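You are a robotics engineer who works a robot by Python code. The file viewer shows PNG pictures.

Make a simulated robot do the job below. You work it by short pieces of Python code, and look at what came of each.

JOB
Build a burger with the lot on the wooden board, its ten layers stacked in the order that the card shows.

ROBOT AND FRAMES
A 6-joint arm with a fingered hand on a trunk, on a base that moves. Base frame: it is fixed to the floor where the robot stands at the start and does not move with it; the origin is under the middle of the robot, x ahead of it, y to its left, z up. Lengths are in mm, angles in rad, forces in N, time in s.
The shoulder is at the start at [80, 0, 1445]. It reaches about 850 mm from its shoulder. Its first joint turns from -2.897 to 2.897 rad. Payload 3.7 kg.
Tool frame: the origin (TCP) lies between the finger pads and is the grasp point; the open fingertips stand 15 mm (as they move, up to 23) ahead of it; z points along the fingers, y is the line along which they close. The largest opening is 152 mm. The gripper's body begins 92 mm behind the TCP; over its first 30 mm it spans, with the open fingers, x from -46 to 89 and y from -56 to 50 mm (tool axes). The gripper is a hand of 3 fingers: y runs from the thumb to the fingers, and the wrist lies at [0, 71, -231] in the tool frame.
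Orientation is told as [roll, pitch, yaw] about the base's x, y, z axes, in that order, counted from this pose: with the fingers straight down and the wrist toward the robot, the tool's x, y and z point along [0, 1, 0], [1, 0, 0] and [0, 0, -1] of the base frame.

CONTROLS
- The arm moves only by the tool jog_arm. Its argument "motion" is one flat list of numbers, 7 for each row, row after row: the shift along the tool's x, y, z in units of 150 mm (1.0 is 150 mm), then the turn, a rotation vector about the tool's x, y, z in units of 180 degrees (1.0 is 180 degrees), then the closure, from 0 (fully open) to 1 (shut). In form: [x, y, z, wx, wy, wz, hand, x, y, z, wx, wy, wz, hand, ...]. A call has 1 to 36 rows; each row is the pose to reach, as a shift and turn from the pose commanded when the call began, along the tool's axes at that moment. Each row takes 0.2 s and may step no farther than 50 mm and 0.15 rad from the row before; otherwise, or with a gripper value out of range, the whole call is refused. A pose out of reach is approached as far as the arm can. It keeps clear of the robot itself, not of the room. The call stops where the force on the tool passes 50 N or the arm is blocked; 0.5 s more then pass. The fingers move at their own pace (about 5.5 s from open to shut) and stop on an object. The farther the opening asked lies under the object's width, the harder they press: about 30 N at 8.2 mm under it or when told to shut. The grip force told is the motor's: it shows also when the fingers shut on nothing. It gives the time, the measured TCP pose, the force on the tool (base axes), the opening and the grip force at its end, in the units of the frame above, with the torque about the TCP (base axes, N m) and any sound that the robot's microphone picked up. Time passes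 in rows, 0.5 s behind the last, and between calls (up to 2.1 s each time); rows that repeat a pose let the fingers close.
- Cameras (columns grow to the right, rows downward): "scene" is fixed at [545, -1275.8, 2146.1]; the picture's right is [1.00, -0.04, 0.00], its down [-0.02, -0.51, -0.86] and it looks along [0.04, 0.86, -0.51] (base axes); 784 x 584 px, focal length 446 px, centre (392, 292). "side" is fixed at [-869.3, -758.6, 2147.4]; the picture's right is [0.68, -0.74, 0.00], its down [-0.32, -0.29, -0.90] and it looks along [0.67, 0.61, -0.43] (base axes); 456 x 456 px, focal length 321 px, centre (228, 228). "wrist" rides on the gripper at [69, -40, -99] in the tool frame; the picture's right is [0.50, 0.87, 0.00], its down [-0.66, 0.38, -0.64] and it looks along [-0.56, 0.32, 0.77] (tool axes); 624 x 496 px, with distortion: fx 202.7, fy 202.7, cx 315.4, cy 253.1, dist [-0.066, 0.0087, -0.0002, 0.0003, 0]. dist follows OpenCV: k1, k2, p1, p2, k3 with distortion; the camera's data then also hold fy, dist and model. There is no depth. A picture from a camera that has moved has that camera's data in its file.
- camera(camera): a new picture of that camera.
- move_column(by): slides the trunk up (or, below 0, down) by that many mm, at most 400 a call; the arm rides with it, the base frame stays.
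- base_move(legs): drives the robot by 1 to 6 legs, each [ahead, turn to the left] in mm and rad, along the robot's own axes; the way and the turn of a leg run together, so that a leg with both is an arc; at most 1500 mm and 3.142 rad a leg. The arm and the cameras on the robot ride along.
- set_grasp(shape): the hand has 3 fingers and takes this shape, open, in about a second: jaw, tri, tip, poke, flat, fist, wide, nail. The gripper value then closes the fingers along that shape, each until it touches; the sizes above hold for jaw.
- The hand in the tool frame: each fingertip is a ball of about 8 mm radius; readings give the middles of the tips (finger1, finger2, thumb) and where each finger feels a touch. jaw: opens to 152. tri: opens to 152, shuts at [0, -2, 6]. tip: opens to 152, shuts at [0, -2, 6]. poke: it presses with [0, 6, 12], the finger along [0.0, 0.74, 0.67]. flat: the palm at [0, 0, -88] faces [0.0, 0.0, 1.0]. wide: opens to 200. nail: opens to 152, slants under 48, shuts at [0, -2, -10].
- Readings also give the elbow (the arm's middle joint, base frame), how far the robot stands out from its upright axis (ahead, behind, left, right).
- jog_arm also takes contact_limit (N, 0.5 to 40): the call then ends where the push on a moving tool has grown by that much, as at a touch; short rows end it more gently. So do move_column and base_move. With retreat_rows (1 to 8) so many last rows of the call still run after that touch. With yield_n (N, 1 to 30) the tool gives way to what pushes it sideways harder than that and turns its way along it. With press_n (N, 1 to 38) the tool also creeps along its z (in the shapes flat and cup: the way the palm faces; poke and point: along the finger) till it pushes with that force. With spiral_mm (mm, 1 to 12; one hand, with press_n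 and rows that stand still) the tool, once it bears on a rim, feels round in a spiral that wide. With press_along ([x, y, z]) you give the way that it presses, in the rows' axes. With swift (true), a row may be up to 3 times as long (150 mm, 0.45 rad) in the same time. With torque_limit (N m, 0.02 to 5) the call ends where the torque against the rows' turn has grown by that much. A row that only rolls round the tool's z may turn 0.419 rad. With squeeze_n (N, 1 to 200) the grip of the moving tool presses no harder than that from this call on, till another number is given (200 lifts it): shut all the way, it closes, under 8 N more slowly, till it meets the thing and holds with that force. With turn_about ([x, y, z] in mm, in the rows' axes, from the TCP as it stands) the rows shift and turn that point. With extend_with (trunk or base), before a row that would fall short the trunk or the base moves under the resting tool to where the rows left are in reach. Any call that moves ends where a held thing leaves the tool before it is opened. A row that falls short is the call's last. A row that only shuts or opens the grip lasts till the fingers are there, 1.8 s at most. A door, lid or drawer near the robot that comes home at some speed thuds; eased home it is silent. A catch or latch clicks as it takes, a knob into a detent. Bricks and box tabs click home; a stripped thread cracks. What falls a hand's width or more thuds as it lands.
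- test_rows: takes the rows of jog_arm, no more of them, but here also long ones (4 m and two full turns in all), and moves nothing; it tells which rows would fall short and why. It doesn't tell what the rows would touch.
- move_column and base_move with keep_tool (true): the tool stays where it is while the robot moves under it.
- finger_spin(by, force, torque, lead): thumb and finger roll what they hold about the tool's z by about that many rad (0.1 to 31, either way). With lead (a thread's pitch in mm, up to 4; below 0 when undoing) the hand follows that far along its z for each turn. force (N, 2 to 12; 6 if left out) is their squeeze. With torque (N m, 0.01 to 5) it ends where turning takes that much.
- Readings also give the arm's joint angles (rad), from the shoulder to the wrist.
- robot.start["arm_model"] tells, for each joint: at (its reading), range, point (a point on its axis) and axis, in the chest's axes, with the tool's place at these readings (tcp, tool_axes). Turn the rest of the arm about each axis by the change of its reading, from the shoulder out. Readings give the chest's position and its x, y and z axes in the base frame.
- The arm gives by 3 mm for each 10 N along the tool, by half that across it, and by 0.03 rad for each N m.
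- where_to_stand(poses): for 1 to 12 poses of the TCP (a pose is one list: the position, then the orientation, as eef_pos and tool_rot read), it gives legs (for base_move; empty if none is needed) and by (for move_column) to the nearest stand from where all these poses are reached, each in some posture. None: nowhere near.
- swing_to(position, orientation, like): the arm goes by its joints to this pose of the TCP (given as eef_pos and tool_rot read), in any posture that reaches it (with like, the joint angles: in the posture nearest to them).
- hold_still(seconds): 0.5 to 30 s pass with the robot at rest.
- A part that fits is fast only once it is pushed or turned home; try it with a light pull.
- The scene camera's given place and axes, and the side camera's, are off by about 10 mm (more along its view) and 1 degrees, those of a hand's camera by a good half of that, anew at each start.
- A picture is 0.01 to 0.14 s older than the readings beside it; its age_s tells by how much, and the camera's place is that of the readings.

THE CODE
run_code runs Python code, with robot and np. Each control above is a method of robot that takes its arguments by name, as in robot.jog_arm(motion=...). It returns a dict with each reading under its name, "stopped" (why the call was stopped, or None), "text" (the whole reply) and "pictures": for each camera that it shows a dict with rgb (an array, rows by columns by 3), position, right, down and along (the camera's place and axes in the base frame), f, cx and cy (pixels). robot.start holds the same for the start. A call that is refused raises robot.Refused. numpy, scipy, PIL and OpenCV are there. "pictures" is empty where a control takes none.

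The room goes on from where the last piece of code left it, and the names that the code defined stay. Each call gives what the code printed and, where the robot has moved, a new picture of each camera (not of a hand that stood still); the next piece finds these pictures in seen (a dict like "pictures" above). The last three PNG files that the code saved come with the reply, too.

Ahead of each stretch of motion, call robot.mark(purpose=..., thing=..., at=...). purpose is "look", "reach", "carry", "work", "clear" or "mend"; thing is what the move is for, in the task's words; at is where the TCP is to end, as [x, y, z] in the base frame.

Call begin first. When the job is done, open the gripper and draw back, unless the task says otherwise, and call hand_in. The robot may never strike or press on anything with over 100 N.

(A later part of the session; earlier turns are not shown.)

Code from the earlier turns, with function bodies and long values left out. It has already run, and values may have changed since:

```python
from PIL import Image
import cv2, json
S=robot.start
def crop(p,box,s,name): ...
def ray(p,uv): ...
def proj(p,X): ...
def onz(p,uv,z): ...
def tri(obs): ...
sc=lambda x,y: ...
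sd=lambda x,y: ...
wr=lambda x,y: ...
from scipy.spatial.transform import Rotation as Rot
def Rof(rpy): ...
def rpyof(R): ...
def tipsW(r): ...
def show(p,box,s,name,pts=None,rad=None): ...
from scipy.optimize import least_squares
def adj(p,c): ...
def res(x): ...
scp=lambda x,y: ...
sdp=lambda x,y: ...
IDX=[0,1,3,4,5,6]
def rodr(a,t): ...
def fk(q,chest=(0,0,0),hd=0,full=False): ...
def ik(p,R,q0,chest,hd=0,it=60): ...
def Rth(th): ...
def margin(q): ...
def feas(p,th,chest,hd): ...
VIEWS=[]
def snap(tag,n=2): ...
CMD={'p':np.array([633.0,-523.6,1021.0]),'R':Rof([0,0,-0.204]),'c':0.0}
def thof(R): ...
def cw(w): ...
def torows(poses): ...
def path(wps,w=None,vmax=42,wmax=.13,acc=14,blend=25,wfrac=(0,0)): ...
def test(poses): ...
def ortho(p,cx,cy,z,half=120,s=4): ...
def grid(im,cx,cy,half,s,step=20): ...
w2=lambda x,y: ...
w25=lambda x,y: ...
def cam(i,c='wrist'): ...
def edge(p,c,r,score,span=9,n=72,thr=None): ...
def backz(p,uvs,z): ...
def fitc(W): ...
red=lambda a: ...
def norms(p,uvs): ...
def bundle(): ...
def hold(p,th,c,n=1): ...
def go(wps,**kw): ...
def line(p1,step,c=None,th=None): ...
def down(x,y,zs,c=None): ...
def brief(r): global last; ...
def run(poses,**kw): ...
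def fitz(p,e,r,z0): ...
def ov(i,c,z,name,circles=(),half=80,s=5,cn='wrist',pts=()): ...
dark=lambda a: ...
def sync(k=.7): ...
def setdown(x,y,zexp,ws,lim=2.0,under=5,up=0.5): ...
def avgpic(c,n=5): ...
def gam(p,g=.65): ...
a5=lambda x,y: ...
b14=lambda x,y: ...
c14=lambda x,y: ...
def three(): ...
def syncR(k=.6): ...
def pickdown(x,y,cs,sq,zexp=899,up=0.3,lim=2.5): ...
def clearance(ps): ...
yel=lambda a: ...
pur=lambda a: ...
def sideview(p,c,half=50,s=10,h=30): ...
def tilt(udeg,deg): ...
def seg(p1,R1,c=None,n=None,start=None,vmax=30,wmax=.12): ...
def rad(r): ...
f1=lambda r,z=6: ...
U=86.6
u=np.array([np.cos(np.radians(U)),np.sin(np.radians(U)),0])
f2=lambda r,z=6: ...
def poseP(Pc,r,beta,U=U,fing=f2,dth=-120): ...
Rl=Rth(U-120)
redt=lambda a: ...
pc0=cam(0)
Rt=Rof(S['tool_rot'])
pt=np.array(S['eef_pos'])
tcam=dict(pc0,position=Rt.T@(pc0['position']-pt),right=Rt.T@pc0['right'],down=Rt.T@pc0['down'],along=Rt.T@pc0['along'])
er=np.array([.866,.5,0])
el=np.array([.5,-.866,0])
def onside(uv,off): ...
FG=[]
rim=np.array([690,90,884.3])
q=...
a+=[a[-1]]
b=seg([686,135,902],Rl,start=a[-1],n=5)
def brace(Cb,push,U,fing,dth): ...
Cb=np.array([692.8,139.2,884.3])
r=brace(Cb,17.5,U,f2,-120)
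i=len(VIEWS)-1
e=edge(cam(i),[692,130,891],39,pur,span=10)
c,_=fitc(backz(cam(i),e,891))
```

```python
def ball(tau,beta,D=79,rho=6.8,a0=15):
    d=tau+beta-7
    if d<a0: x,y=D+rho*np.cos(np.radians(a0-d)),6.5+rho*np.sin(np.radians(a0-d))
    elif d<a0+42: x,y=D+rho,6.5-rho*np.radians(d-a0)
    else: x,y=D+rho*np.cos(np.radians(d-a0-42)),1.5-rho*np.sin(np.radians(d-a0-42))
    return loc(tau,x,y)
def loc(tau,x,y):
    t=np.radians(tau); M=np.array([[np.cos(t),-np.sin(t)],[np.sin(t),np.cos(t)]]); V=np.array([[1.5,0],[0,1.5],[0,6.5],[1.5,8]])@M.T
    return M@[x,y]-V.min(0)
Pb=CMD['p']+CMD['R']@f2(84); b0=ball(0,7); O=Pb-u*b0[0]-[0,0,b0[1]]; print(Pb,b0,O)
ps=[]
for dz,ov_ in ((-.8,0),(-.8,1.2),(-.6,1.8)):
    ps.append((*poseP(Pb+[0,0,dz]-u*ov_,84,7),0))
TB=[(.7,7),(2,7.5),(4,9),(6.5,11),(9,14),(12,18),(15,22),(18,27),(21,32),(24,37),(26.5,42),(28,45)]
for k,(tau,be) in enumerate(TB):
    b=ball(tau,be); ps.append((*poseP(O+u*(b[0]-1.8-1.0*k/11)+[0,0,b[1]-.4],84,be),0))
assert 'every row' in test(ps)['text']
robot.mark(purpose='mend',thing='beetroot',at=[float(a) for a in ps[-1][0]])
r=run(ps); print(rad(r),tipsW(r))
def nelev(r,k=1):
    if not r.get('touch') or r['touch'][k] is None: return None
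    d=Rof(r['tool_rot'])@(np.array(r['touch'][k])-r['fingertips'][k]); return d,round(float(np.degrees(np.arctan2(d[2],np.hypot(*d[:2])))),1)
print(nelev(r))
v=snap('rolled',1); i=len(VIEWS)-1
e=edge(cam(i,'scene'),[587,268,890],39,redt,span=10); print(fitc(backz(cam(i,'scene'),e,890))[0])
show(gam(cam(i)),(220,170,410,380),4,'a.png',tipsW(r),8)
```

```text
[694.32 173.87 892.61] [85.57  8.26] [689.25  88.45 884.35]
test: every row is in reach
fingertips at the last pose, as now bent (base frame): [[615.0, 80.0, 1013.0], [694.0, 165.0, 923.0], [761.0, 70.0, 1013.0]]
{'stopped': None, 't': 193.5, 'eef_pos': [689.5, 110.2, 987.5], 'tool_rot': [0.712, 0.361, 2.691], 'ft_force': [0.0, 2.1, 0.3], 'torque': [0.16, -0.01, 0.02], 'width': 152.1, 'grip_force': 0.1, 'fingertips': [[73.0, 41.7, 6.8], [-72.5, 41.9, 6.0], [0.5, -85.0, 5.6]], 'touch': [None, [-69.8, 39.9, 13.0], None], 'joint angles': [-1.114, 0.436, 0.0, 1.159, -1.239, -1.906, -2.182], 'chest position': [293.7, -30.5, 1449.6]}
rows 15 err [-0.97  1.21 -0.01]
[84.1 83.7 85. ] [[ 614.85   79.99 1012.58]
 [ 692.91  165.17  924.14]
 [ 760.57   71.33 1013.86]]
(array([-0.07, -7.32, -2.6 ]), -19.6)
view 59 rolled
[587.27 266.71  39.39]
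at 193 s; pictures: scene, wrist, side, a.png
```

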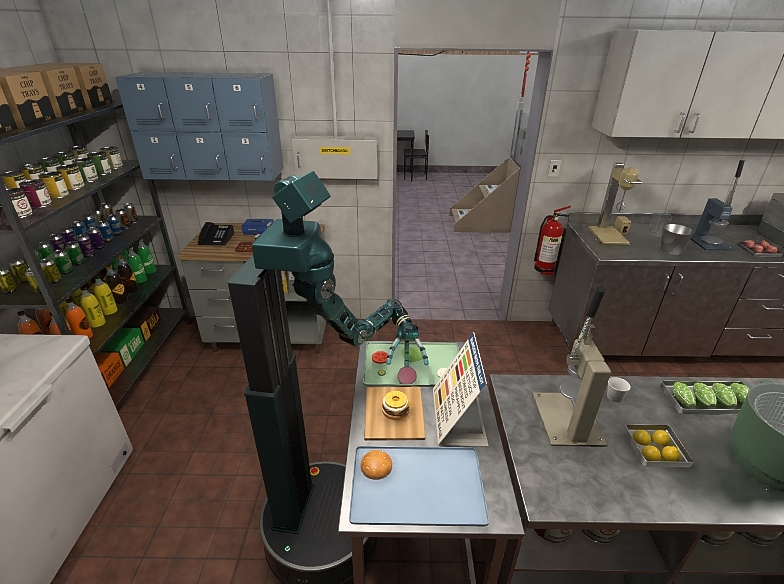

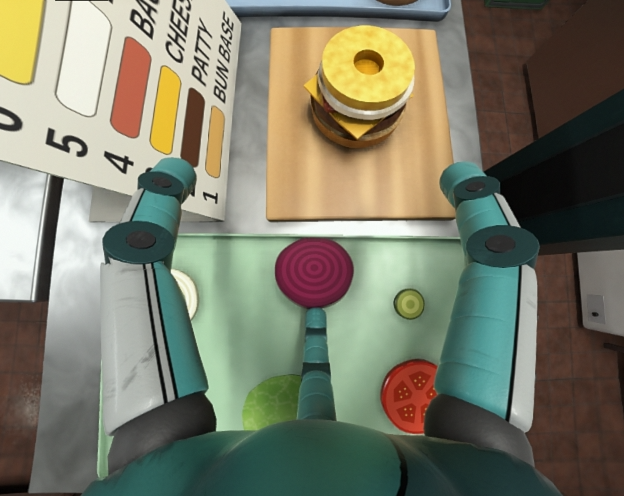

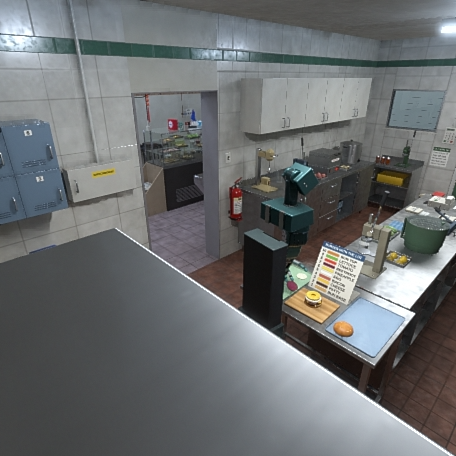

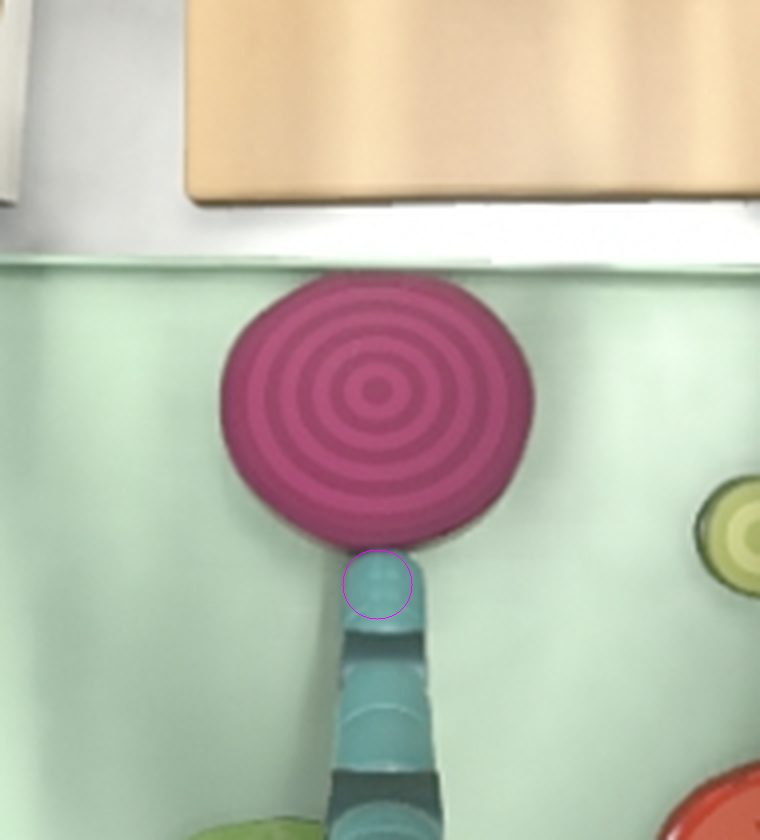

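```python
ps=[]
for tau,be in [(30,46),(33.5,47.5),(37,49),(40,50),(42,50)]:
    b=ball(tau,be); ps.append((*poseP(O+u*(b[0]-2.8)+[0,0,b[1]-.4],84,be),0))
assert 'every row' in test(ps)['text']
r=run(ps); print(rad(r),tipsW(r)); print(nelev(r))
v=snap('rolled 2',1); i=len(VIEWS)-1
def fittau(i,O,u,tau0,score=pur,R=39.3,cams_=('wrist',)):
    """fit the slice's top face (a circle) to its outline"""
    w=np.cross([0,0,1],u); p=cam(i); im=np.asarray(p['rgb'],float); m=((im[...,0]>1.35*im[...,1])&(im[...,0]>30)).astype(np.uint8)
    def circ(x,eta):
        tau,da,dw,roll=x; t=np.radians(tau); e1=u*np.cos(t)+[0,0,np.sin(t)]; n=-u*np.sin(t)+[0,0,np.cos(t)]; e2=w*np.cos(roll)+n*np.sin(roll)
        b=loc(tau,R,eta); c=O+u*(b[0]+da)+w*dw+[0,0,b[1]]; a=np.linspace(0,2*np.pi,90); return c+R*(np.outer(np.cos(a),e1)+np.outer(np.sin(a),e2))
    c0=proj(p,circ([tau0,0,0,0],6).mean(0)).round().astype(int); n,lab=cv2.connectedComponents(m); m=(lab==lab[c0[1],c0[0]]).astype(np.uint8)
    ct=max(cv2.findContours(m,cv2.RETR_EXTERNAL,cv2.CHAIN_APPROX_NONE)[0],key=len)[::3,0].astype(float)
    def res(x):
        h=cv2.convexHull(proj(p,np.r_[circ(x,6.5),circ(x,1.5)]).astype(np.float32)); return np.array([cv2.pointPolygonTest(h,(float(a),float(b)),True)-.5 for a,b in ct])
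    o=least_squares(res,[tau0,-2,0.1,0.01],loss='cauchy',diff_step=1e-2,x_scale=[1,1,1,.02]); return o.x,np.median(abs(o.fun))
print(fittau(59,O,u,28),fittau(i,O,u,42))
show(gam(cam(i)),(220,170,410,380),4,'a.png',tipsW(r),8)
```

```text
test: every row is in reach
fingertips at the last pose, as now bent (base frame): [[615.0, 78.0, 1035.0], [693.0, 154.0, 938.0], [761.0, 69.0, 1035.0]]
{'stopped': None, 't': 195.0, 'eef_pos': [690.4, 105.8, 1005.4], 'tool_rot': [0.804, 0.396, 2.724], 'ft_force': [0.5, 0.6, 1.5], 'torque': [0.05, 0.01, -0.01], 'width': 152.1, 'grip_force': 0.1, 'fingertips': [[73.0, 41.7, 6.8], [-72.8, 41.9, 6.3], [0.5, -85.0, 5.6]], 'touch': [None, [-68.9, 40.6, 12.8], None], 'joint angles': [-1.124, 0.461, 0.0, 1.122, -1.312, -1.934, -2.241], 'chest position': [293.7, -30.5, 1449.6]}
rows 5 err [ 0.17  0.92 -1.37]
[84.1 84.  85. ] [[ 615.83   78.12 1033.46]
 [ 693.74  154.62  936.84]
 [ 761.55   69.44 1034.93]]
(array([-1.3 , -7.5 , -1.07]), -8.0)
view 60 rolled 2
(array([30.19, -1.51,  0.43,  0.  ]), np.float64(0.36318793159433893)) (array([43.43, -1.87, -1.52, -0.02]), np.float64(0.43075078962516133))
at 195 s; pictures: scene, wrist, side, a.png
```

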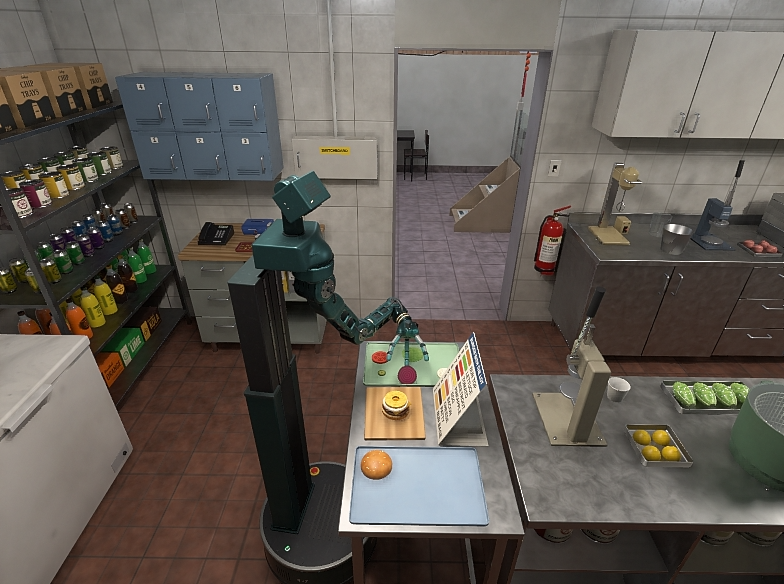

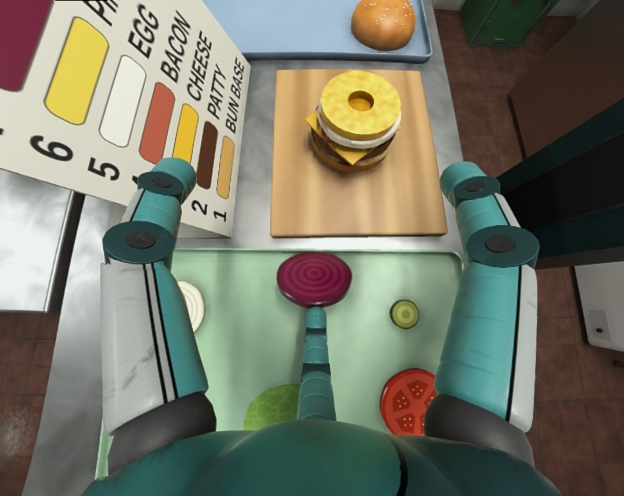

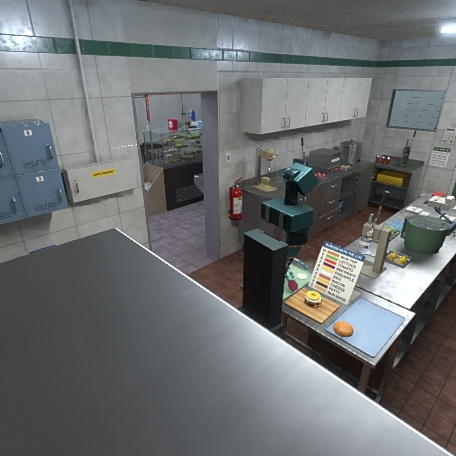

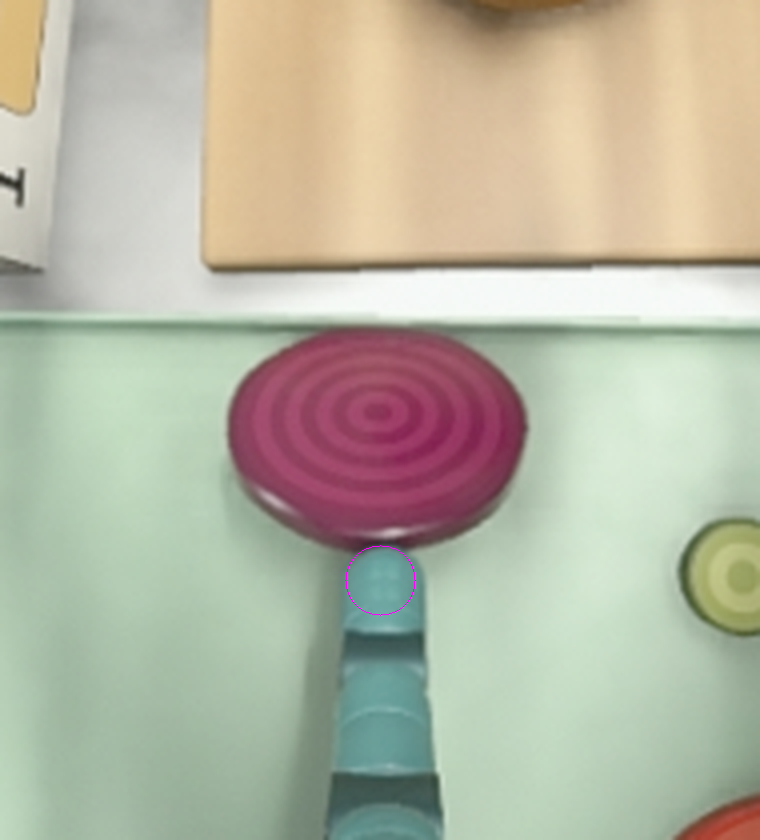

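```python
O=O-u*1.8
def polar(R_,ang): return O+u*R_*np.cos(np.radians(ang))+[0,0,R_*np.sin(np.radians(ang))]
Pn=CMD['p']+CMD['R']@f2(84); d=Pn-O; print(np.hypot(d@u,d[2]),np.degrees(np.arctan2(d[2],d@u)))
ps=[(*poseP(polar(R_,an),84,be),0) for R_,an,be in [(83,37.5,49),(80.5,35,46),(79.5,31,42),(79.5,26,38),(79.5,22,35)]]
ps+=[(ps[-1][0],ps[-1][1],cw(116))]
assert 'every row' in test(ps)['text']
r=run(ps,squeeze_n=3); print(rad(r),tipsW(r)); print(nelev(r))
v=snap('ladder',1); i=len(VIEWS)-1
print(fittau(i,O,u,42))
show(gam(cam(i)),(220,170,410,380),4,'a.png',tipsW(r),8)
```

```text
86.69679739810033 38.7092072850954
test: every row is in reach
fingertips at the last pose, as now bent (base frame): [[614.0, 62.0, 987.0], [693.0, 160.0, 913.0], [760.0, 52.0, 987.0]]
{'stopped': None, 't': 197.9, 'eef_pos': [688.6, 94.1, 967.0], 'tool_rot': [0.554, 0.292, 2.638], 'ft_force': [-0.2, 0.8, 0.0], 'torque': [0.01, -0.02, 0.03], 'width': 115.8, 'grip_force': 0.2, 'fingertips': [[56.5, 32.7, 8.0], [-57.1, 33.1, 6.8], [-0.4, -67.2, 6.6]], 'joint angles': [-1.058, 0.323, 0.0, 1.37, -1.131, -1.85, -2.168], 'chest position': [293.8, -30.6, 1449.6]}
rows 6 err [-1.04 -0.88 -0.22]
[65.3 66.  67.2] [[630.17  66.63 979.54]
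 [691.58 143.82 923.17]
 [744.92  59.49 980.77]]
None
view 61 ladder
(array([45.66,  0.23,  0.27,  0.02]), np.float64(0.5461076882827929))
at 198 s; pictures: scene, wrist, side, a.png
```

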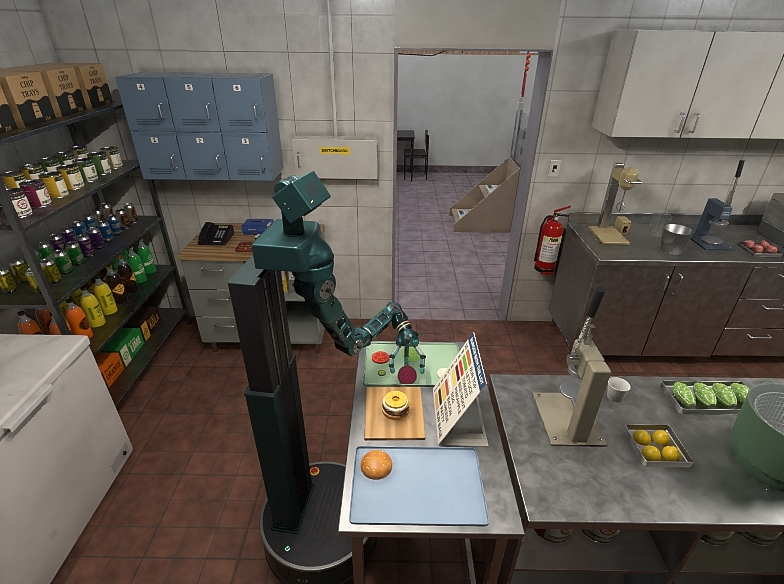

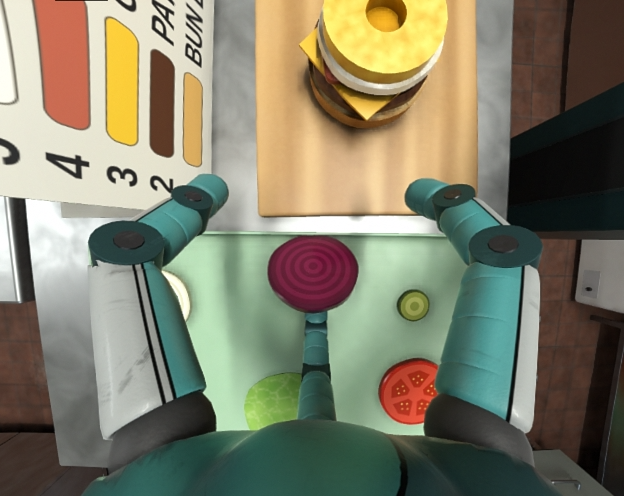

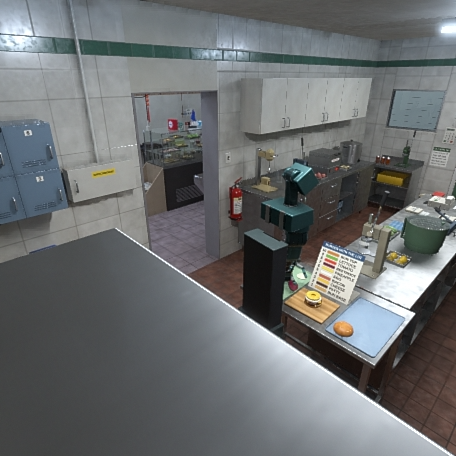

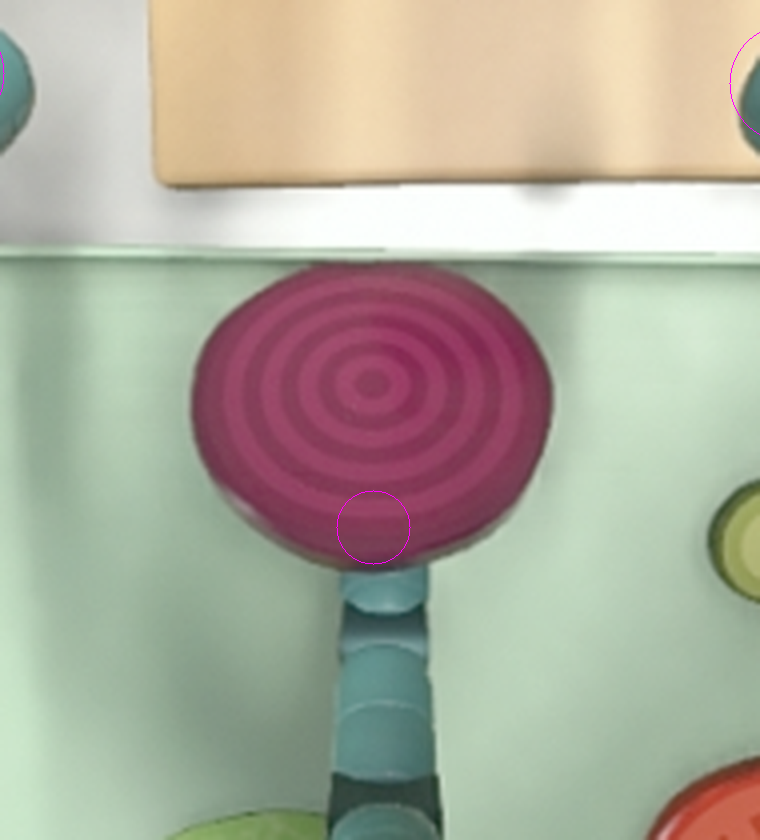

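```python
ps=[(*poseP(polar(R_,an),66,be),CMD['c']) for R_,an,be in [(72,31,31),(76,26,25),(79.5,23,20)]]
ps+=[(ps[-1][0],ps[-1][1],cw(79))]*2
ps+=[(*poseP(polar(R_,an),47.5,be),cw(79)) for R_,an,be in [(70,32,16),(74,30,10),(78,28,3),(81,27,-3),(82.5,26.5,-8)]]
assert 'every row' in test(ps)['text']
robot.mark(purpose='mend',thing='beetroot',at=[float(a) for a in poseP(polar(84,24.5),47.5,-20)[0]])
r=run(ps); print(rad(r)); T=tipsW(r)-O; print('a',T@u,'z',T[:,2],'side',T@np.cross([0,0,1],u)); print(nelev(r))
v=snap('ladder 2',1); i=len(VIEWS)-1
print(fittau(i,O,u,35))
show(gam(cam(i)),(190,150,440,380),4,'a.png',tipsW(r),8)
```

```text
test: every row is in reach
fingertips at the last pose, as now bent (base frame): [[631.0, 85.0, 909.0], [694.0, 179.0, 922.0], [746.0, 77.0, 909.0]]
{'stopped': None, 't': 201.7, 'eef_pos': [690.2, 113.0, 919.8], 'tool_rot': [-0.12, -0.07, 2.563], 'ft_force': [0.0, -0.2, 0.1], 'torque': [-0.03, 0.0, 0.02], 'width': 79.6, 'grip_force': 0.0, 'fingertips': [[40.5, 23.9, 5.7], [-41.3, 24.7, 6.0], [0.3, -48.0, 6.5]], 'joint angles': [-0.773, 0.031, 0.0, 1.84, -0.525, -1.499, -2.007], 'chest position': [293.6, -31.1, 1449.6]}
rows 10 err [-0.48  0.43 -0.69]
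[47.  48.1 48. ]
a [ 4.24 74.85  3.25] z [26.64 36.17 25.62] side [ 41.46   1.26 -40.91]
None
view 62 ladder 2
(array([26.18, 10.95, -6.92,  0.23]), np.float64(4.062034347229774))
at 202 s; pictures: scene, wrist, side, a.png
```

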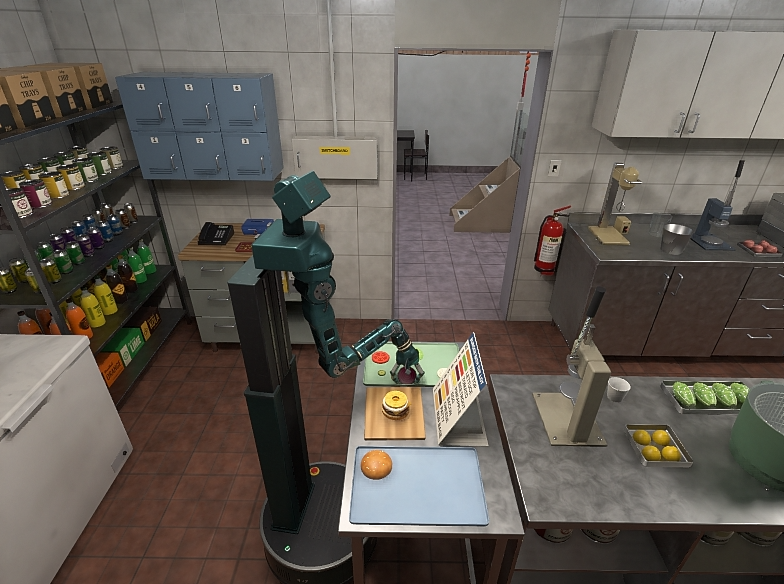

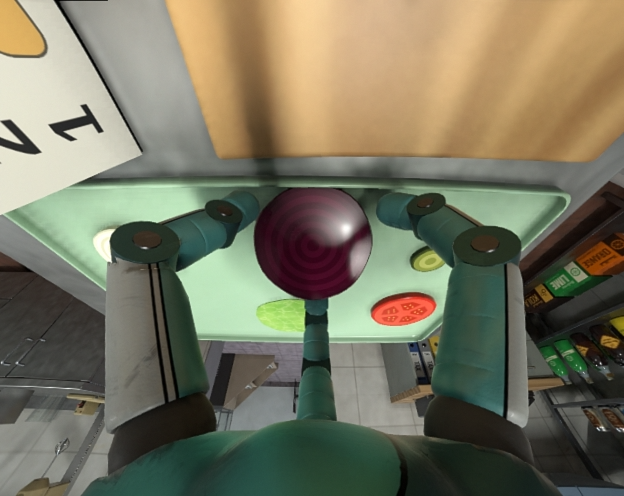

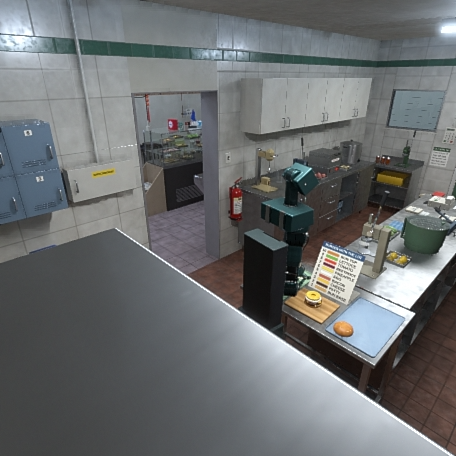

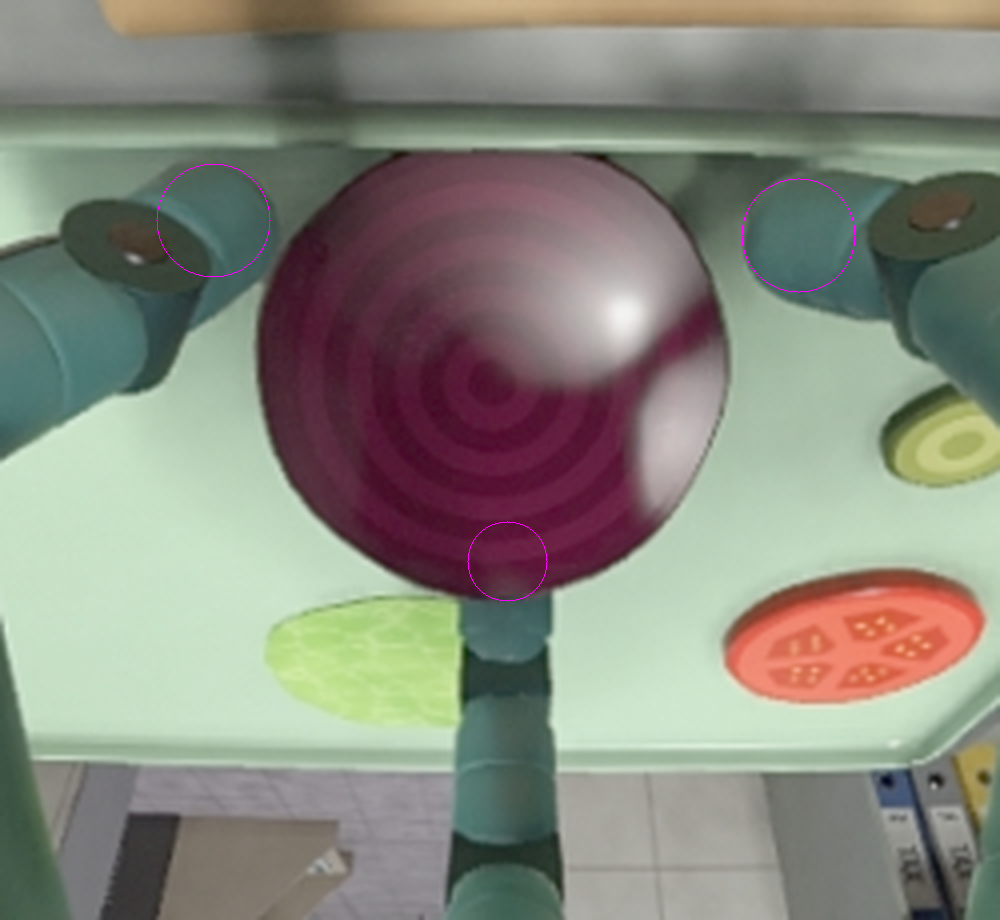

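```python
v=snap('beet leaning, before last rows')
Image.fromarray(v['wrist']['rgb']).resize((1248,992)).save('w.png')
Image.fromarray(v['scene']['rgb']).resize((1568,1168)).save('s.png')
print(f1(47.5),f2(47.5))
for (R_,ang,b) in [(82.5,26.5,-8),(83,26,-12),(83.5,25.2,-16),(84,24.5,-20)]:
    p,R=poseP(polar(R_,ang),47.5,b)
    T=[p+R@np.array(t) for t in ([41.1,23.75,6],[-41.1,23.75,6],[0,-47.5,6])]
    s=np.cross(u,[0,0,1])
    print(p.round(1),[(round((t-O)@u,1),round((t-O)@s,1),round(t[2]-O[2],1)) for t in T])
```

```text
view 63 beet leaning, before last rows
[41.13 23.75  6.  ] [-41.13  23.75   6.  ]
[690.7 112.6 920.5] [(np.float64(3.3), np.float64(-41.1), np.float64(26.9)), (np.float64(73.8), np.float64(-0.0), np.float64(36.8)), (np.float64(3.3), np.float64(41.1), np.float64(26.9))]
[690.7 113.5 916.7] [(np.float64(4.9), np.float64(-41.1), np.float64(21.6)), (np.float64(74.6), np.float64(-0.0), np.float64(36.4)), (np.float64(4.9), np.float64(41.1), np.float64(21.6))]
[690.8 114.8 912.6] [(np.float64(7.1), np.float64(-41.1), np.float64(15.9)), (np.float64(75.5), np.float64(-0.0), np.float64(35.5)), (np.float64(7.1), np.float64(41.1), np.float64(15.9))]
[690.9 116.4 908.6] [(np.float64(9.5), np.float64(-41.1), np.float64(10.5)), (np.float64(76.4), np.float64(-0.0), np.float64(34.8)), (np.float64(9.5), np.float64(41.1), np.float64(10.5))]
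at 202 s; pictures: w.png, s.png
```

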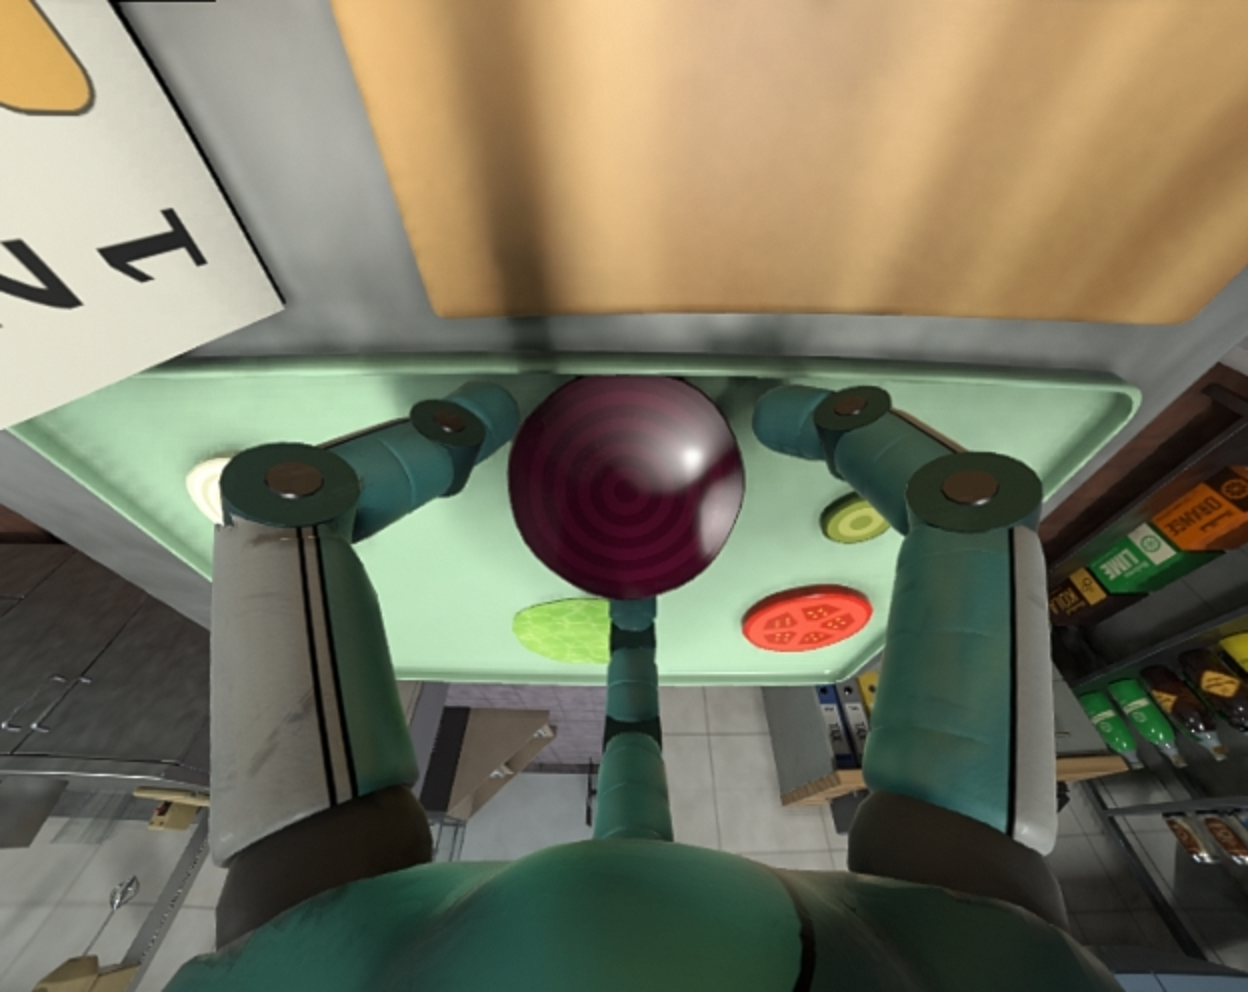

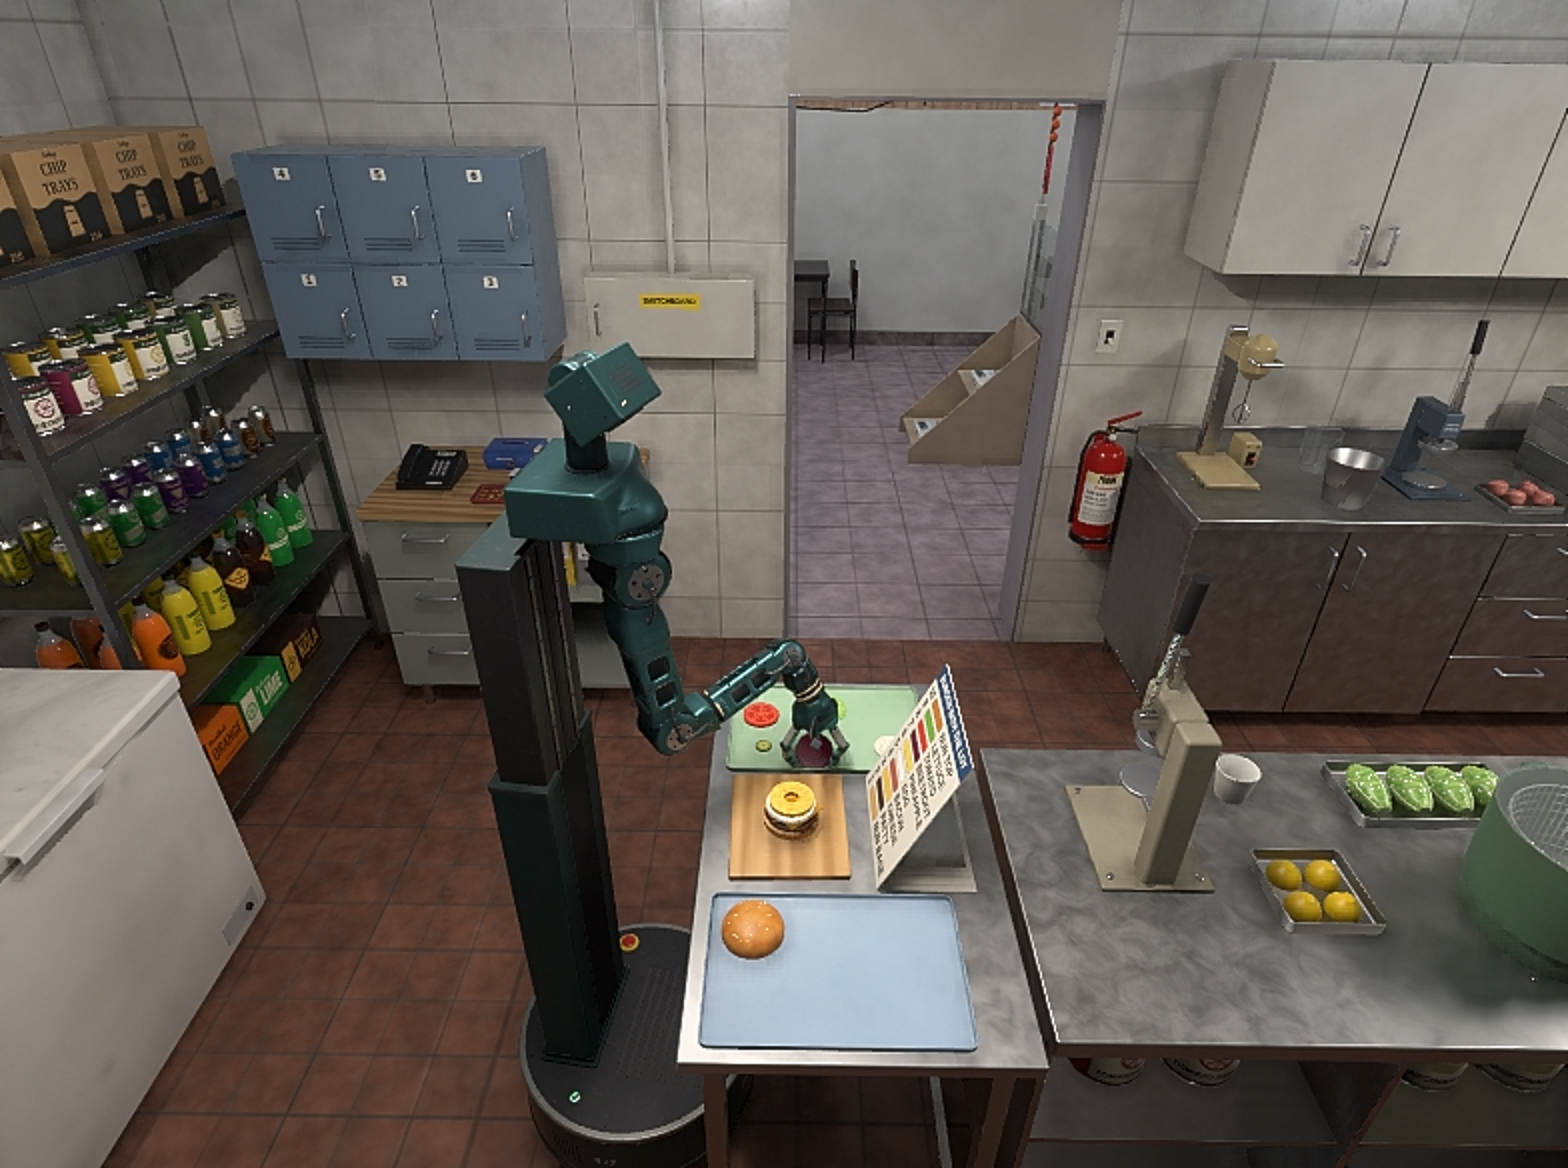

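```python
sx=np.cross(u,[0,0,1])
ps=[]
for k,(R_,ang,b) in enumerate([(83,26,-12),(83.4,25.4,-16),(83.7,25,-18.5),(84,24.7,-20)]):
    p,R=poseP(polar(R_,ang),47.5,b); ps.append((p+sx*min(1.5,.6*(k+1)),R,CMD['c']))
robot.mark(purpose='reach',thing='beetroot',at=ps[-1][0].round(1).tolist())
r=run(ps); 
def rel(r): return [(round(float((t-O)@u),1),round(float((t-O)@sx),1),round(float(t[2]-O[2]),1)) for t in tipsW(r)]
print(rel(r))
v=snap('beet, fingers down')
Image.fromarray(v['wrist']['rgb']).resize((1248,992)).save('w.png')
```

```text
{'stopped': None, 't': 202.8, 'eef_pos': [693.2, 116.8, 908.2], 'tool_rot': [-0.299, -0.172, 2.588], 'ft_force': [0.6, 0.6, 0.8], 'torque': [0.0, 0.0, -0.02], 'width': 79.7, 'grip_force': 0.1, 'fingertips': [[40.5, 23.9, 5.7], [-42.0, 23.5, 5.8], [0.3, -48.0, 6.5]], 'touch': [[51.2, 22.6, 3.7], [-36.5, 22.2, -0.4], None], 'joint angles': [-0.642, -0.038, 0.0, 1.859, -0.319, -1.321, -2.016], 'chest position': [293.9, -30.6, 1449.6]}
rows 4 err [ 0.8   0.66 -0.64]
[(10.3, -38.6, 10.8), (77.6, 2.8, 34.6), (9.8, 43.7, 9.4)]
view 64 beet, fingers down
at 203 s; pictures: scene, wrist, side, w.png
```

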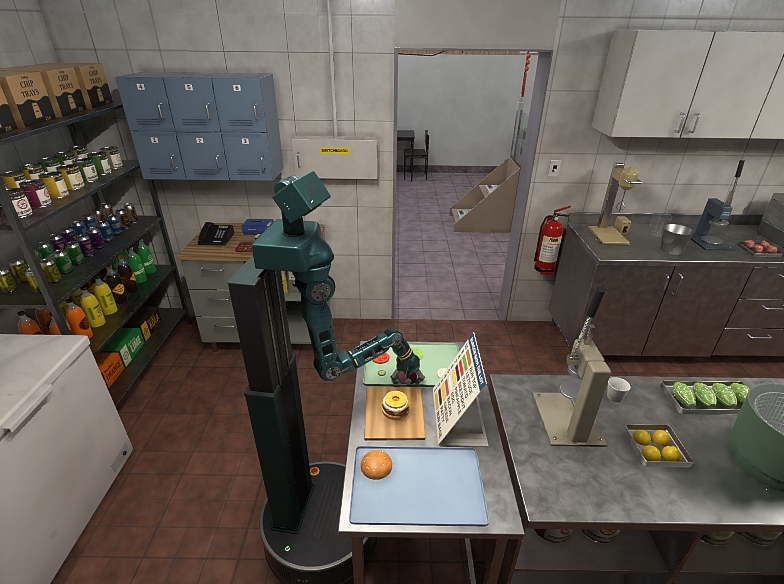

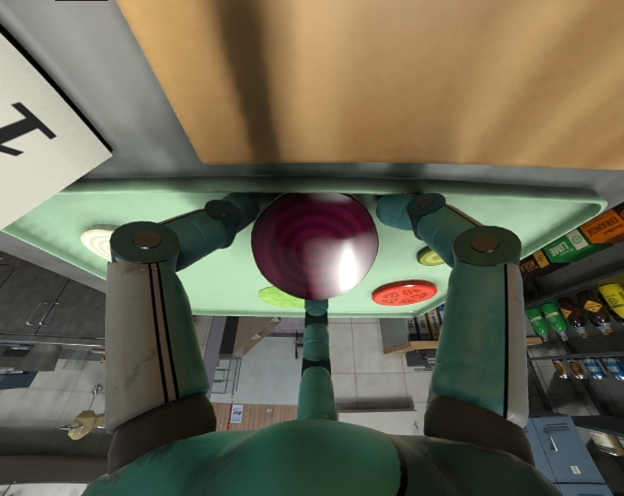

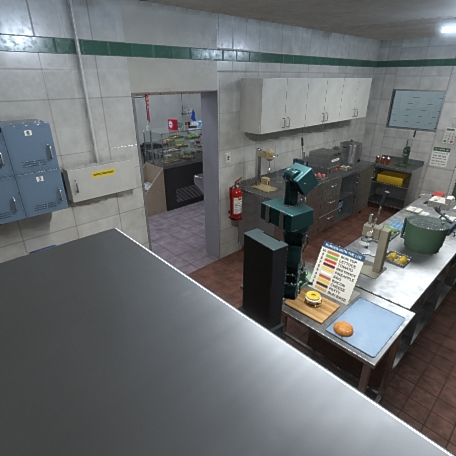

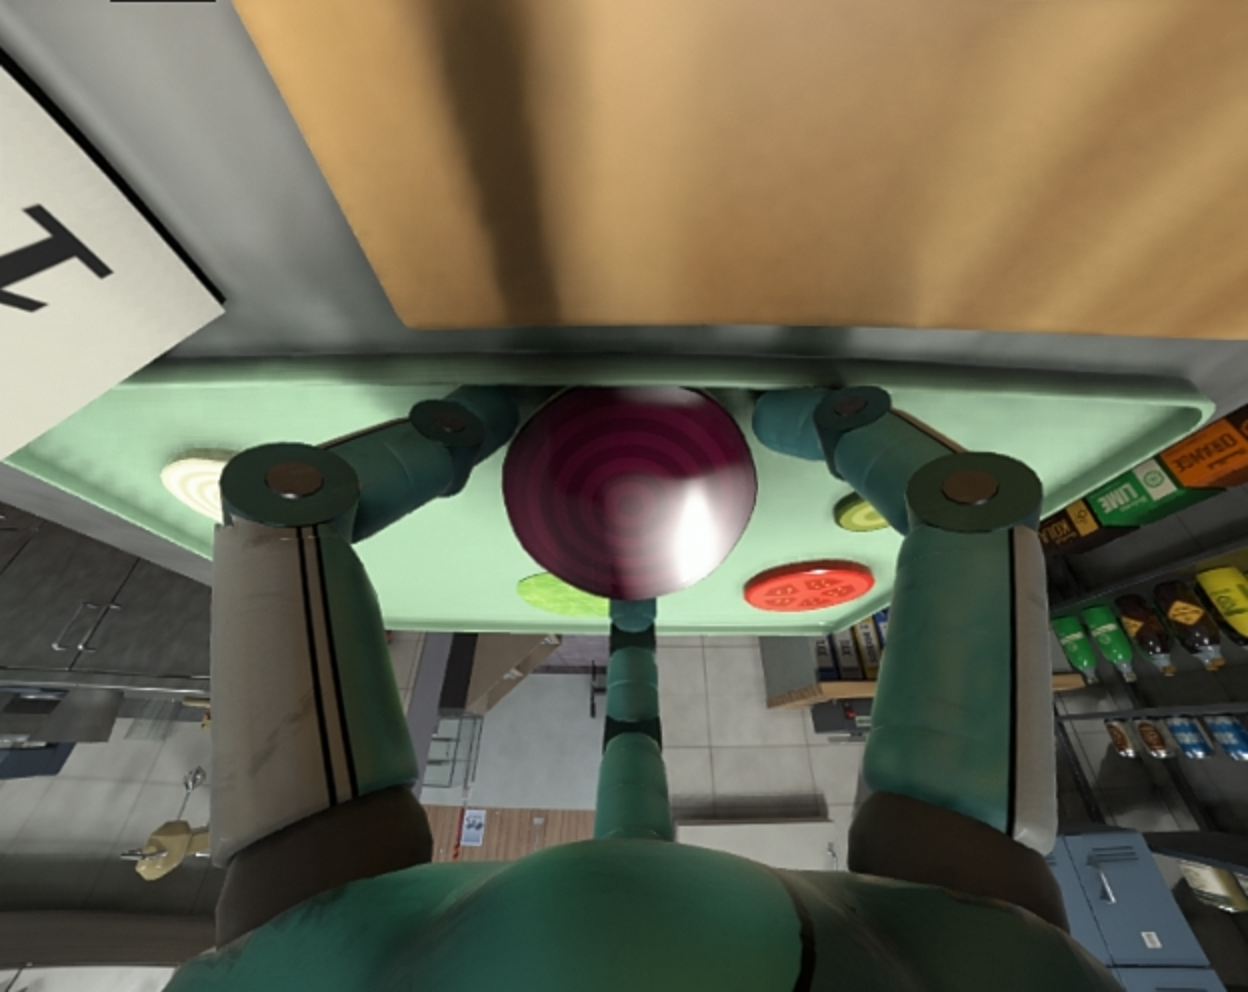

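```python
print(fittau(64,O,u,30))
print(nelev(last,1))
```

```text
(array([ 95.07, -66.74,   9.07,  -0.02]), np.float64(145.33094514620888))
(array([-2.01, -7.09,  4.02]), 28.6)
at 203 s; pictures: none, as the robot has not moved
```

```python
def outline(i,seed,test,rmax=110,n=120):
    im=np.asarray(cam(i)['rgb'],float); m=test(im).astype(np.uint8)
    m=cv2.morphologyEx(m,cv2.MORPH_OPEN,np.ones((3,3),np.uint8))
    k,lab=cv2.connectedComponents(m); m=(lab==lab[seed[1],seed[0]]).astype(np.uint8)
    ct=max(cv2.findContours(m,cv2.RETR_EXTERNAL,cv2.CHAIN_APPROX_NONE)[0],key=len)[::2,0].astype(float)
    return ct
def discpts(x,R,eta):
    c=np.array(x[:3]); M=Rot.from_rotvec([x[3],x[4],0]).as_matrix(); a=np.linspace(0,2*np.pi,120)
    return c+(np.c_[R*np.cos(a),R*np.sin(a),np.full_like(a,eta)])@M.T
def fitdisc(i,ct,c0,n0,R=39.3,h=2.5,name=None):
    p=cam(i); n0=np.array(n0,float); ax=np.cross([0,0,1],n0); ang=np.arcsin(min(1,np.linalg.norm(ax))); rv=ax/(np.linalg.norm(ax)+1e-9)*ang
    x0=np.r_[c0,rv[:2]]; sc=np.array([1,1,1,.02,.02])
    def hull(x): return cv2.convexHull(proj(p,np.r_[discpts(x,R,h),discpts(x,R,-h)]).astype(np.float32))
    def res(y):
        hh=hull(x0+(y-10)*sc); return np.array([cv2.pointPolygonTest(hh,(float(a),float(b)),True)-.5 for a,b in ct])
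    o=least_squares(res,np.full(5,10.),loss='cauchy',diff_step=1e-2); x=x0+(o.x-10)*sc
    n=Rot.from_rotvec([x[3],x[4],0]).as_matrix()[:,2]
    if name:
        im=cv2.resize(np.asarray(p['rgb']),None,fx=3,fy=3,interpolation=cv2.INTER_CUBIC)
        cv2.polylines(im,[(hull(x)*3+1).astype(np.int32)],True,(0,255,255),1)
        for a,b in ct: cv2.circle(im,(int(a*3+1),int(b*3+1)),1,(255,255,0),-1)
        Image.fromarray(im[400:1100,550:1350]).save(name)
    return x[:3],n,np.median(abs(o.fun))
beetm=lambda im:(im[...,0]>1.25*im[...,1])&(im[...,0]>18)&(im[...,2]>.85*im[...,1])
ct=outline(64,(280,250),beetm)
t=np.radians(30); b=loc(30,39.3,4)
c,n,e=fitdisc(64,ct,O+u*b[0]+[0,0,b[1]],-u*np.sin(t)+[0,0,np.cos(t)],name='f.png'); print(c,n,np.degrees(np.arccos(n[2])),e,(c-O)@u,(c-O)@sx,c[2]-O[2])
def insl(r,c,n): return [(round(float(np.linalg.norm((t-c)-n*((t-c)@n))),1),round(float((t-c)@n),1)) for t in tipsW(r)]
print(insl(last,c,n))
```

```text
[693.32 122.49 911.3 ] [ 0.11 -0.35  0.93] 21.747587251795153 1.8166002176200495 36.020420325807216 2.0408935129137706 26.951607819497895
[(49.4, -11.4), (41.7, -7.2), (52.2, -1.7)]
at 203 s; pictures: f.png
```

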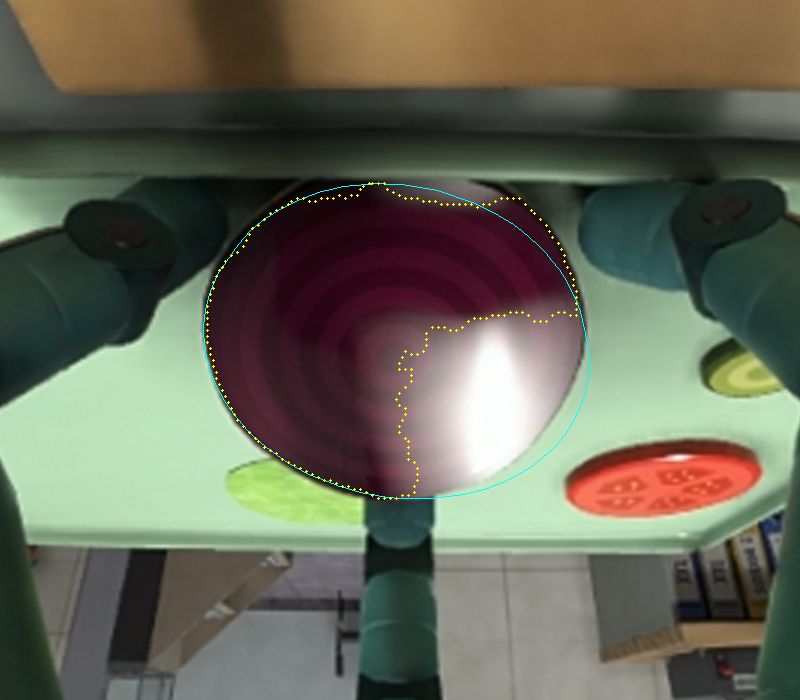

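```python
beetm=lambda im:(im[...,0]>.96*im[...,1])&(im[...,0]>12)&(im[...,2]>.8*im[...,1])
ct=outline(64,(280,250),beetm); ct=ct[ct[:,1]>198]
c,n,e=fitdisc(64,ct,O+u*b[0]+[0,0,b[1]],-u*np.sin(t)+[0,0,np.cos(t)],name='f.png'); print(c,n,np.degrees(np.arccos(n[2])),e,(c-O)@u,(c-O)@sx,c[2]-O[2])
print(insl(last,c,n))
```

```text
[692.58 121.77 906.07] [-0.05 -0.52  0.85] 31.806342509731916 0.554225583769685 35.26301153112262 1.3470375285918534 21.71888452477424
[(48.1, 4.7), (42.8, -11.4), (50.9, 2.1)]
at 203 s; pictures: f.png
```

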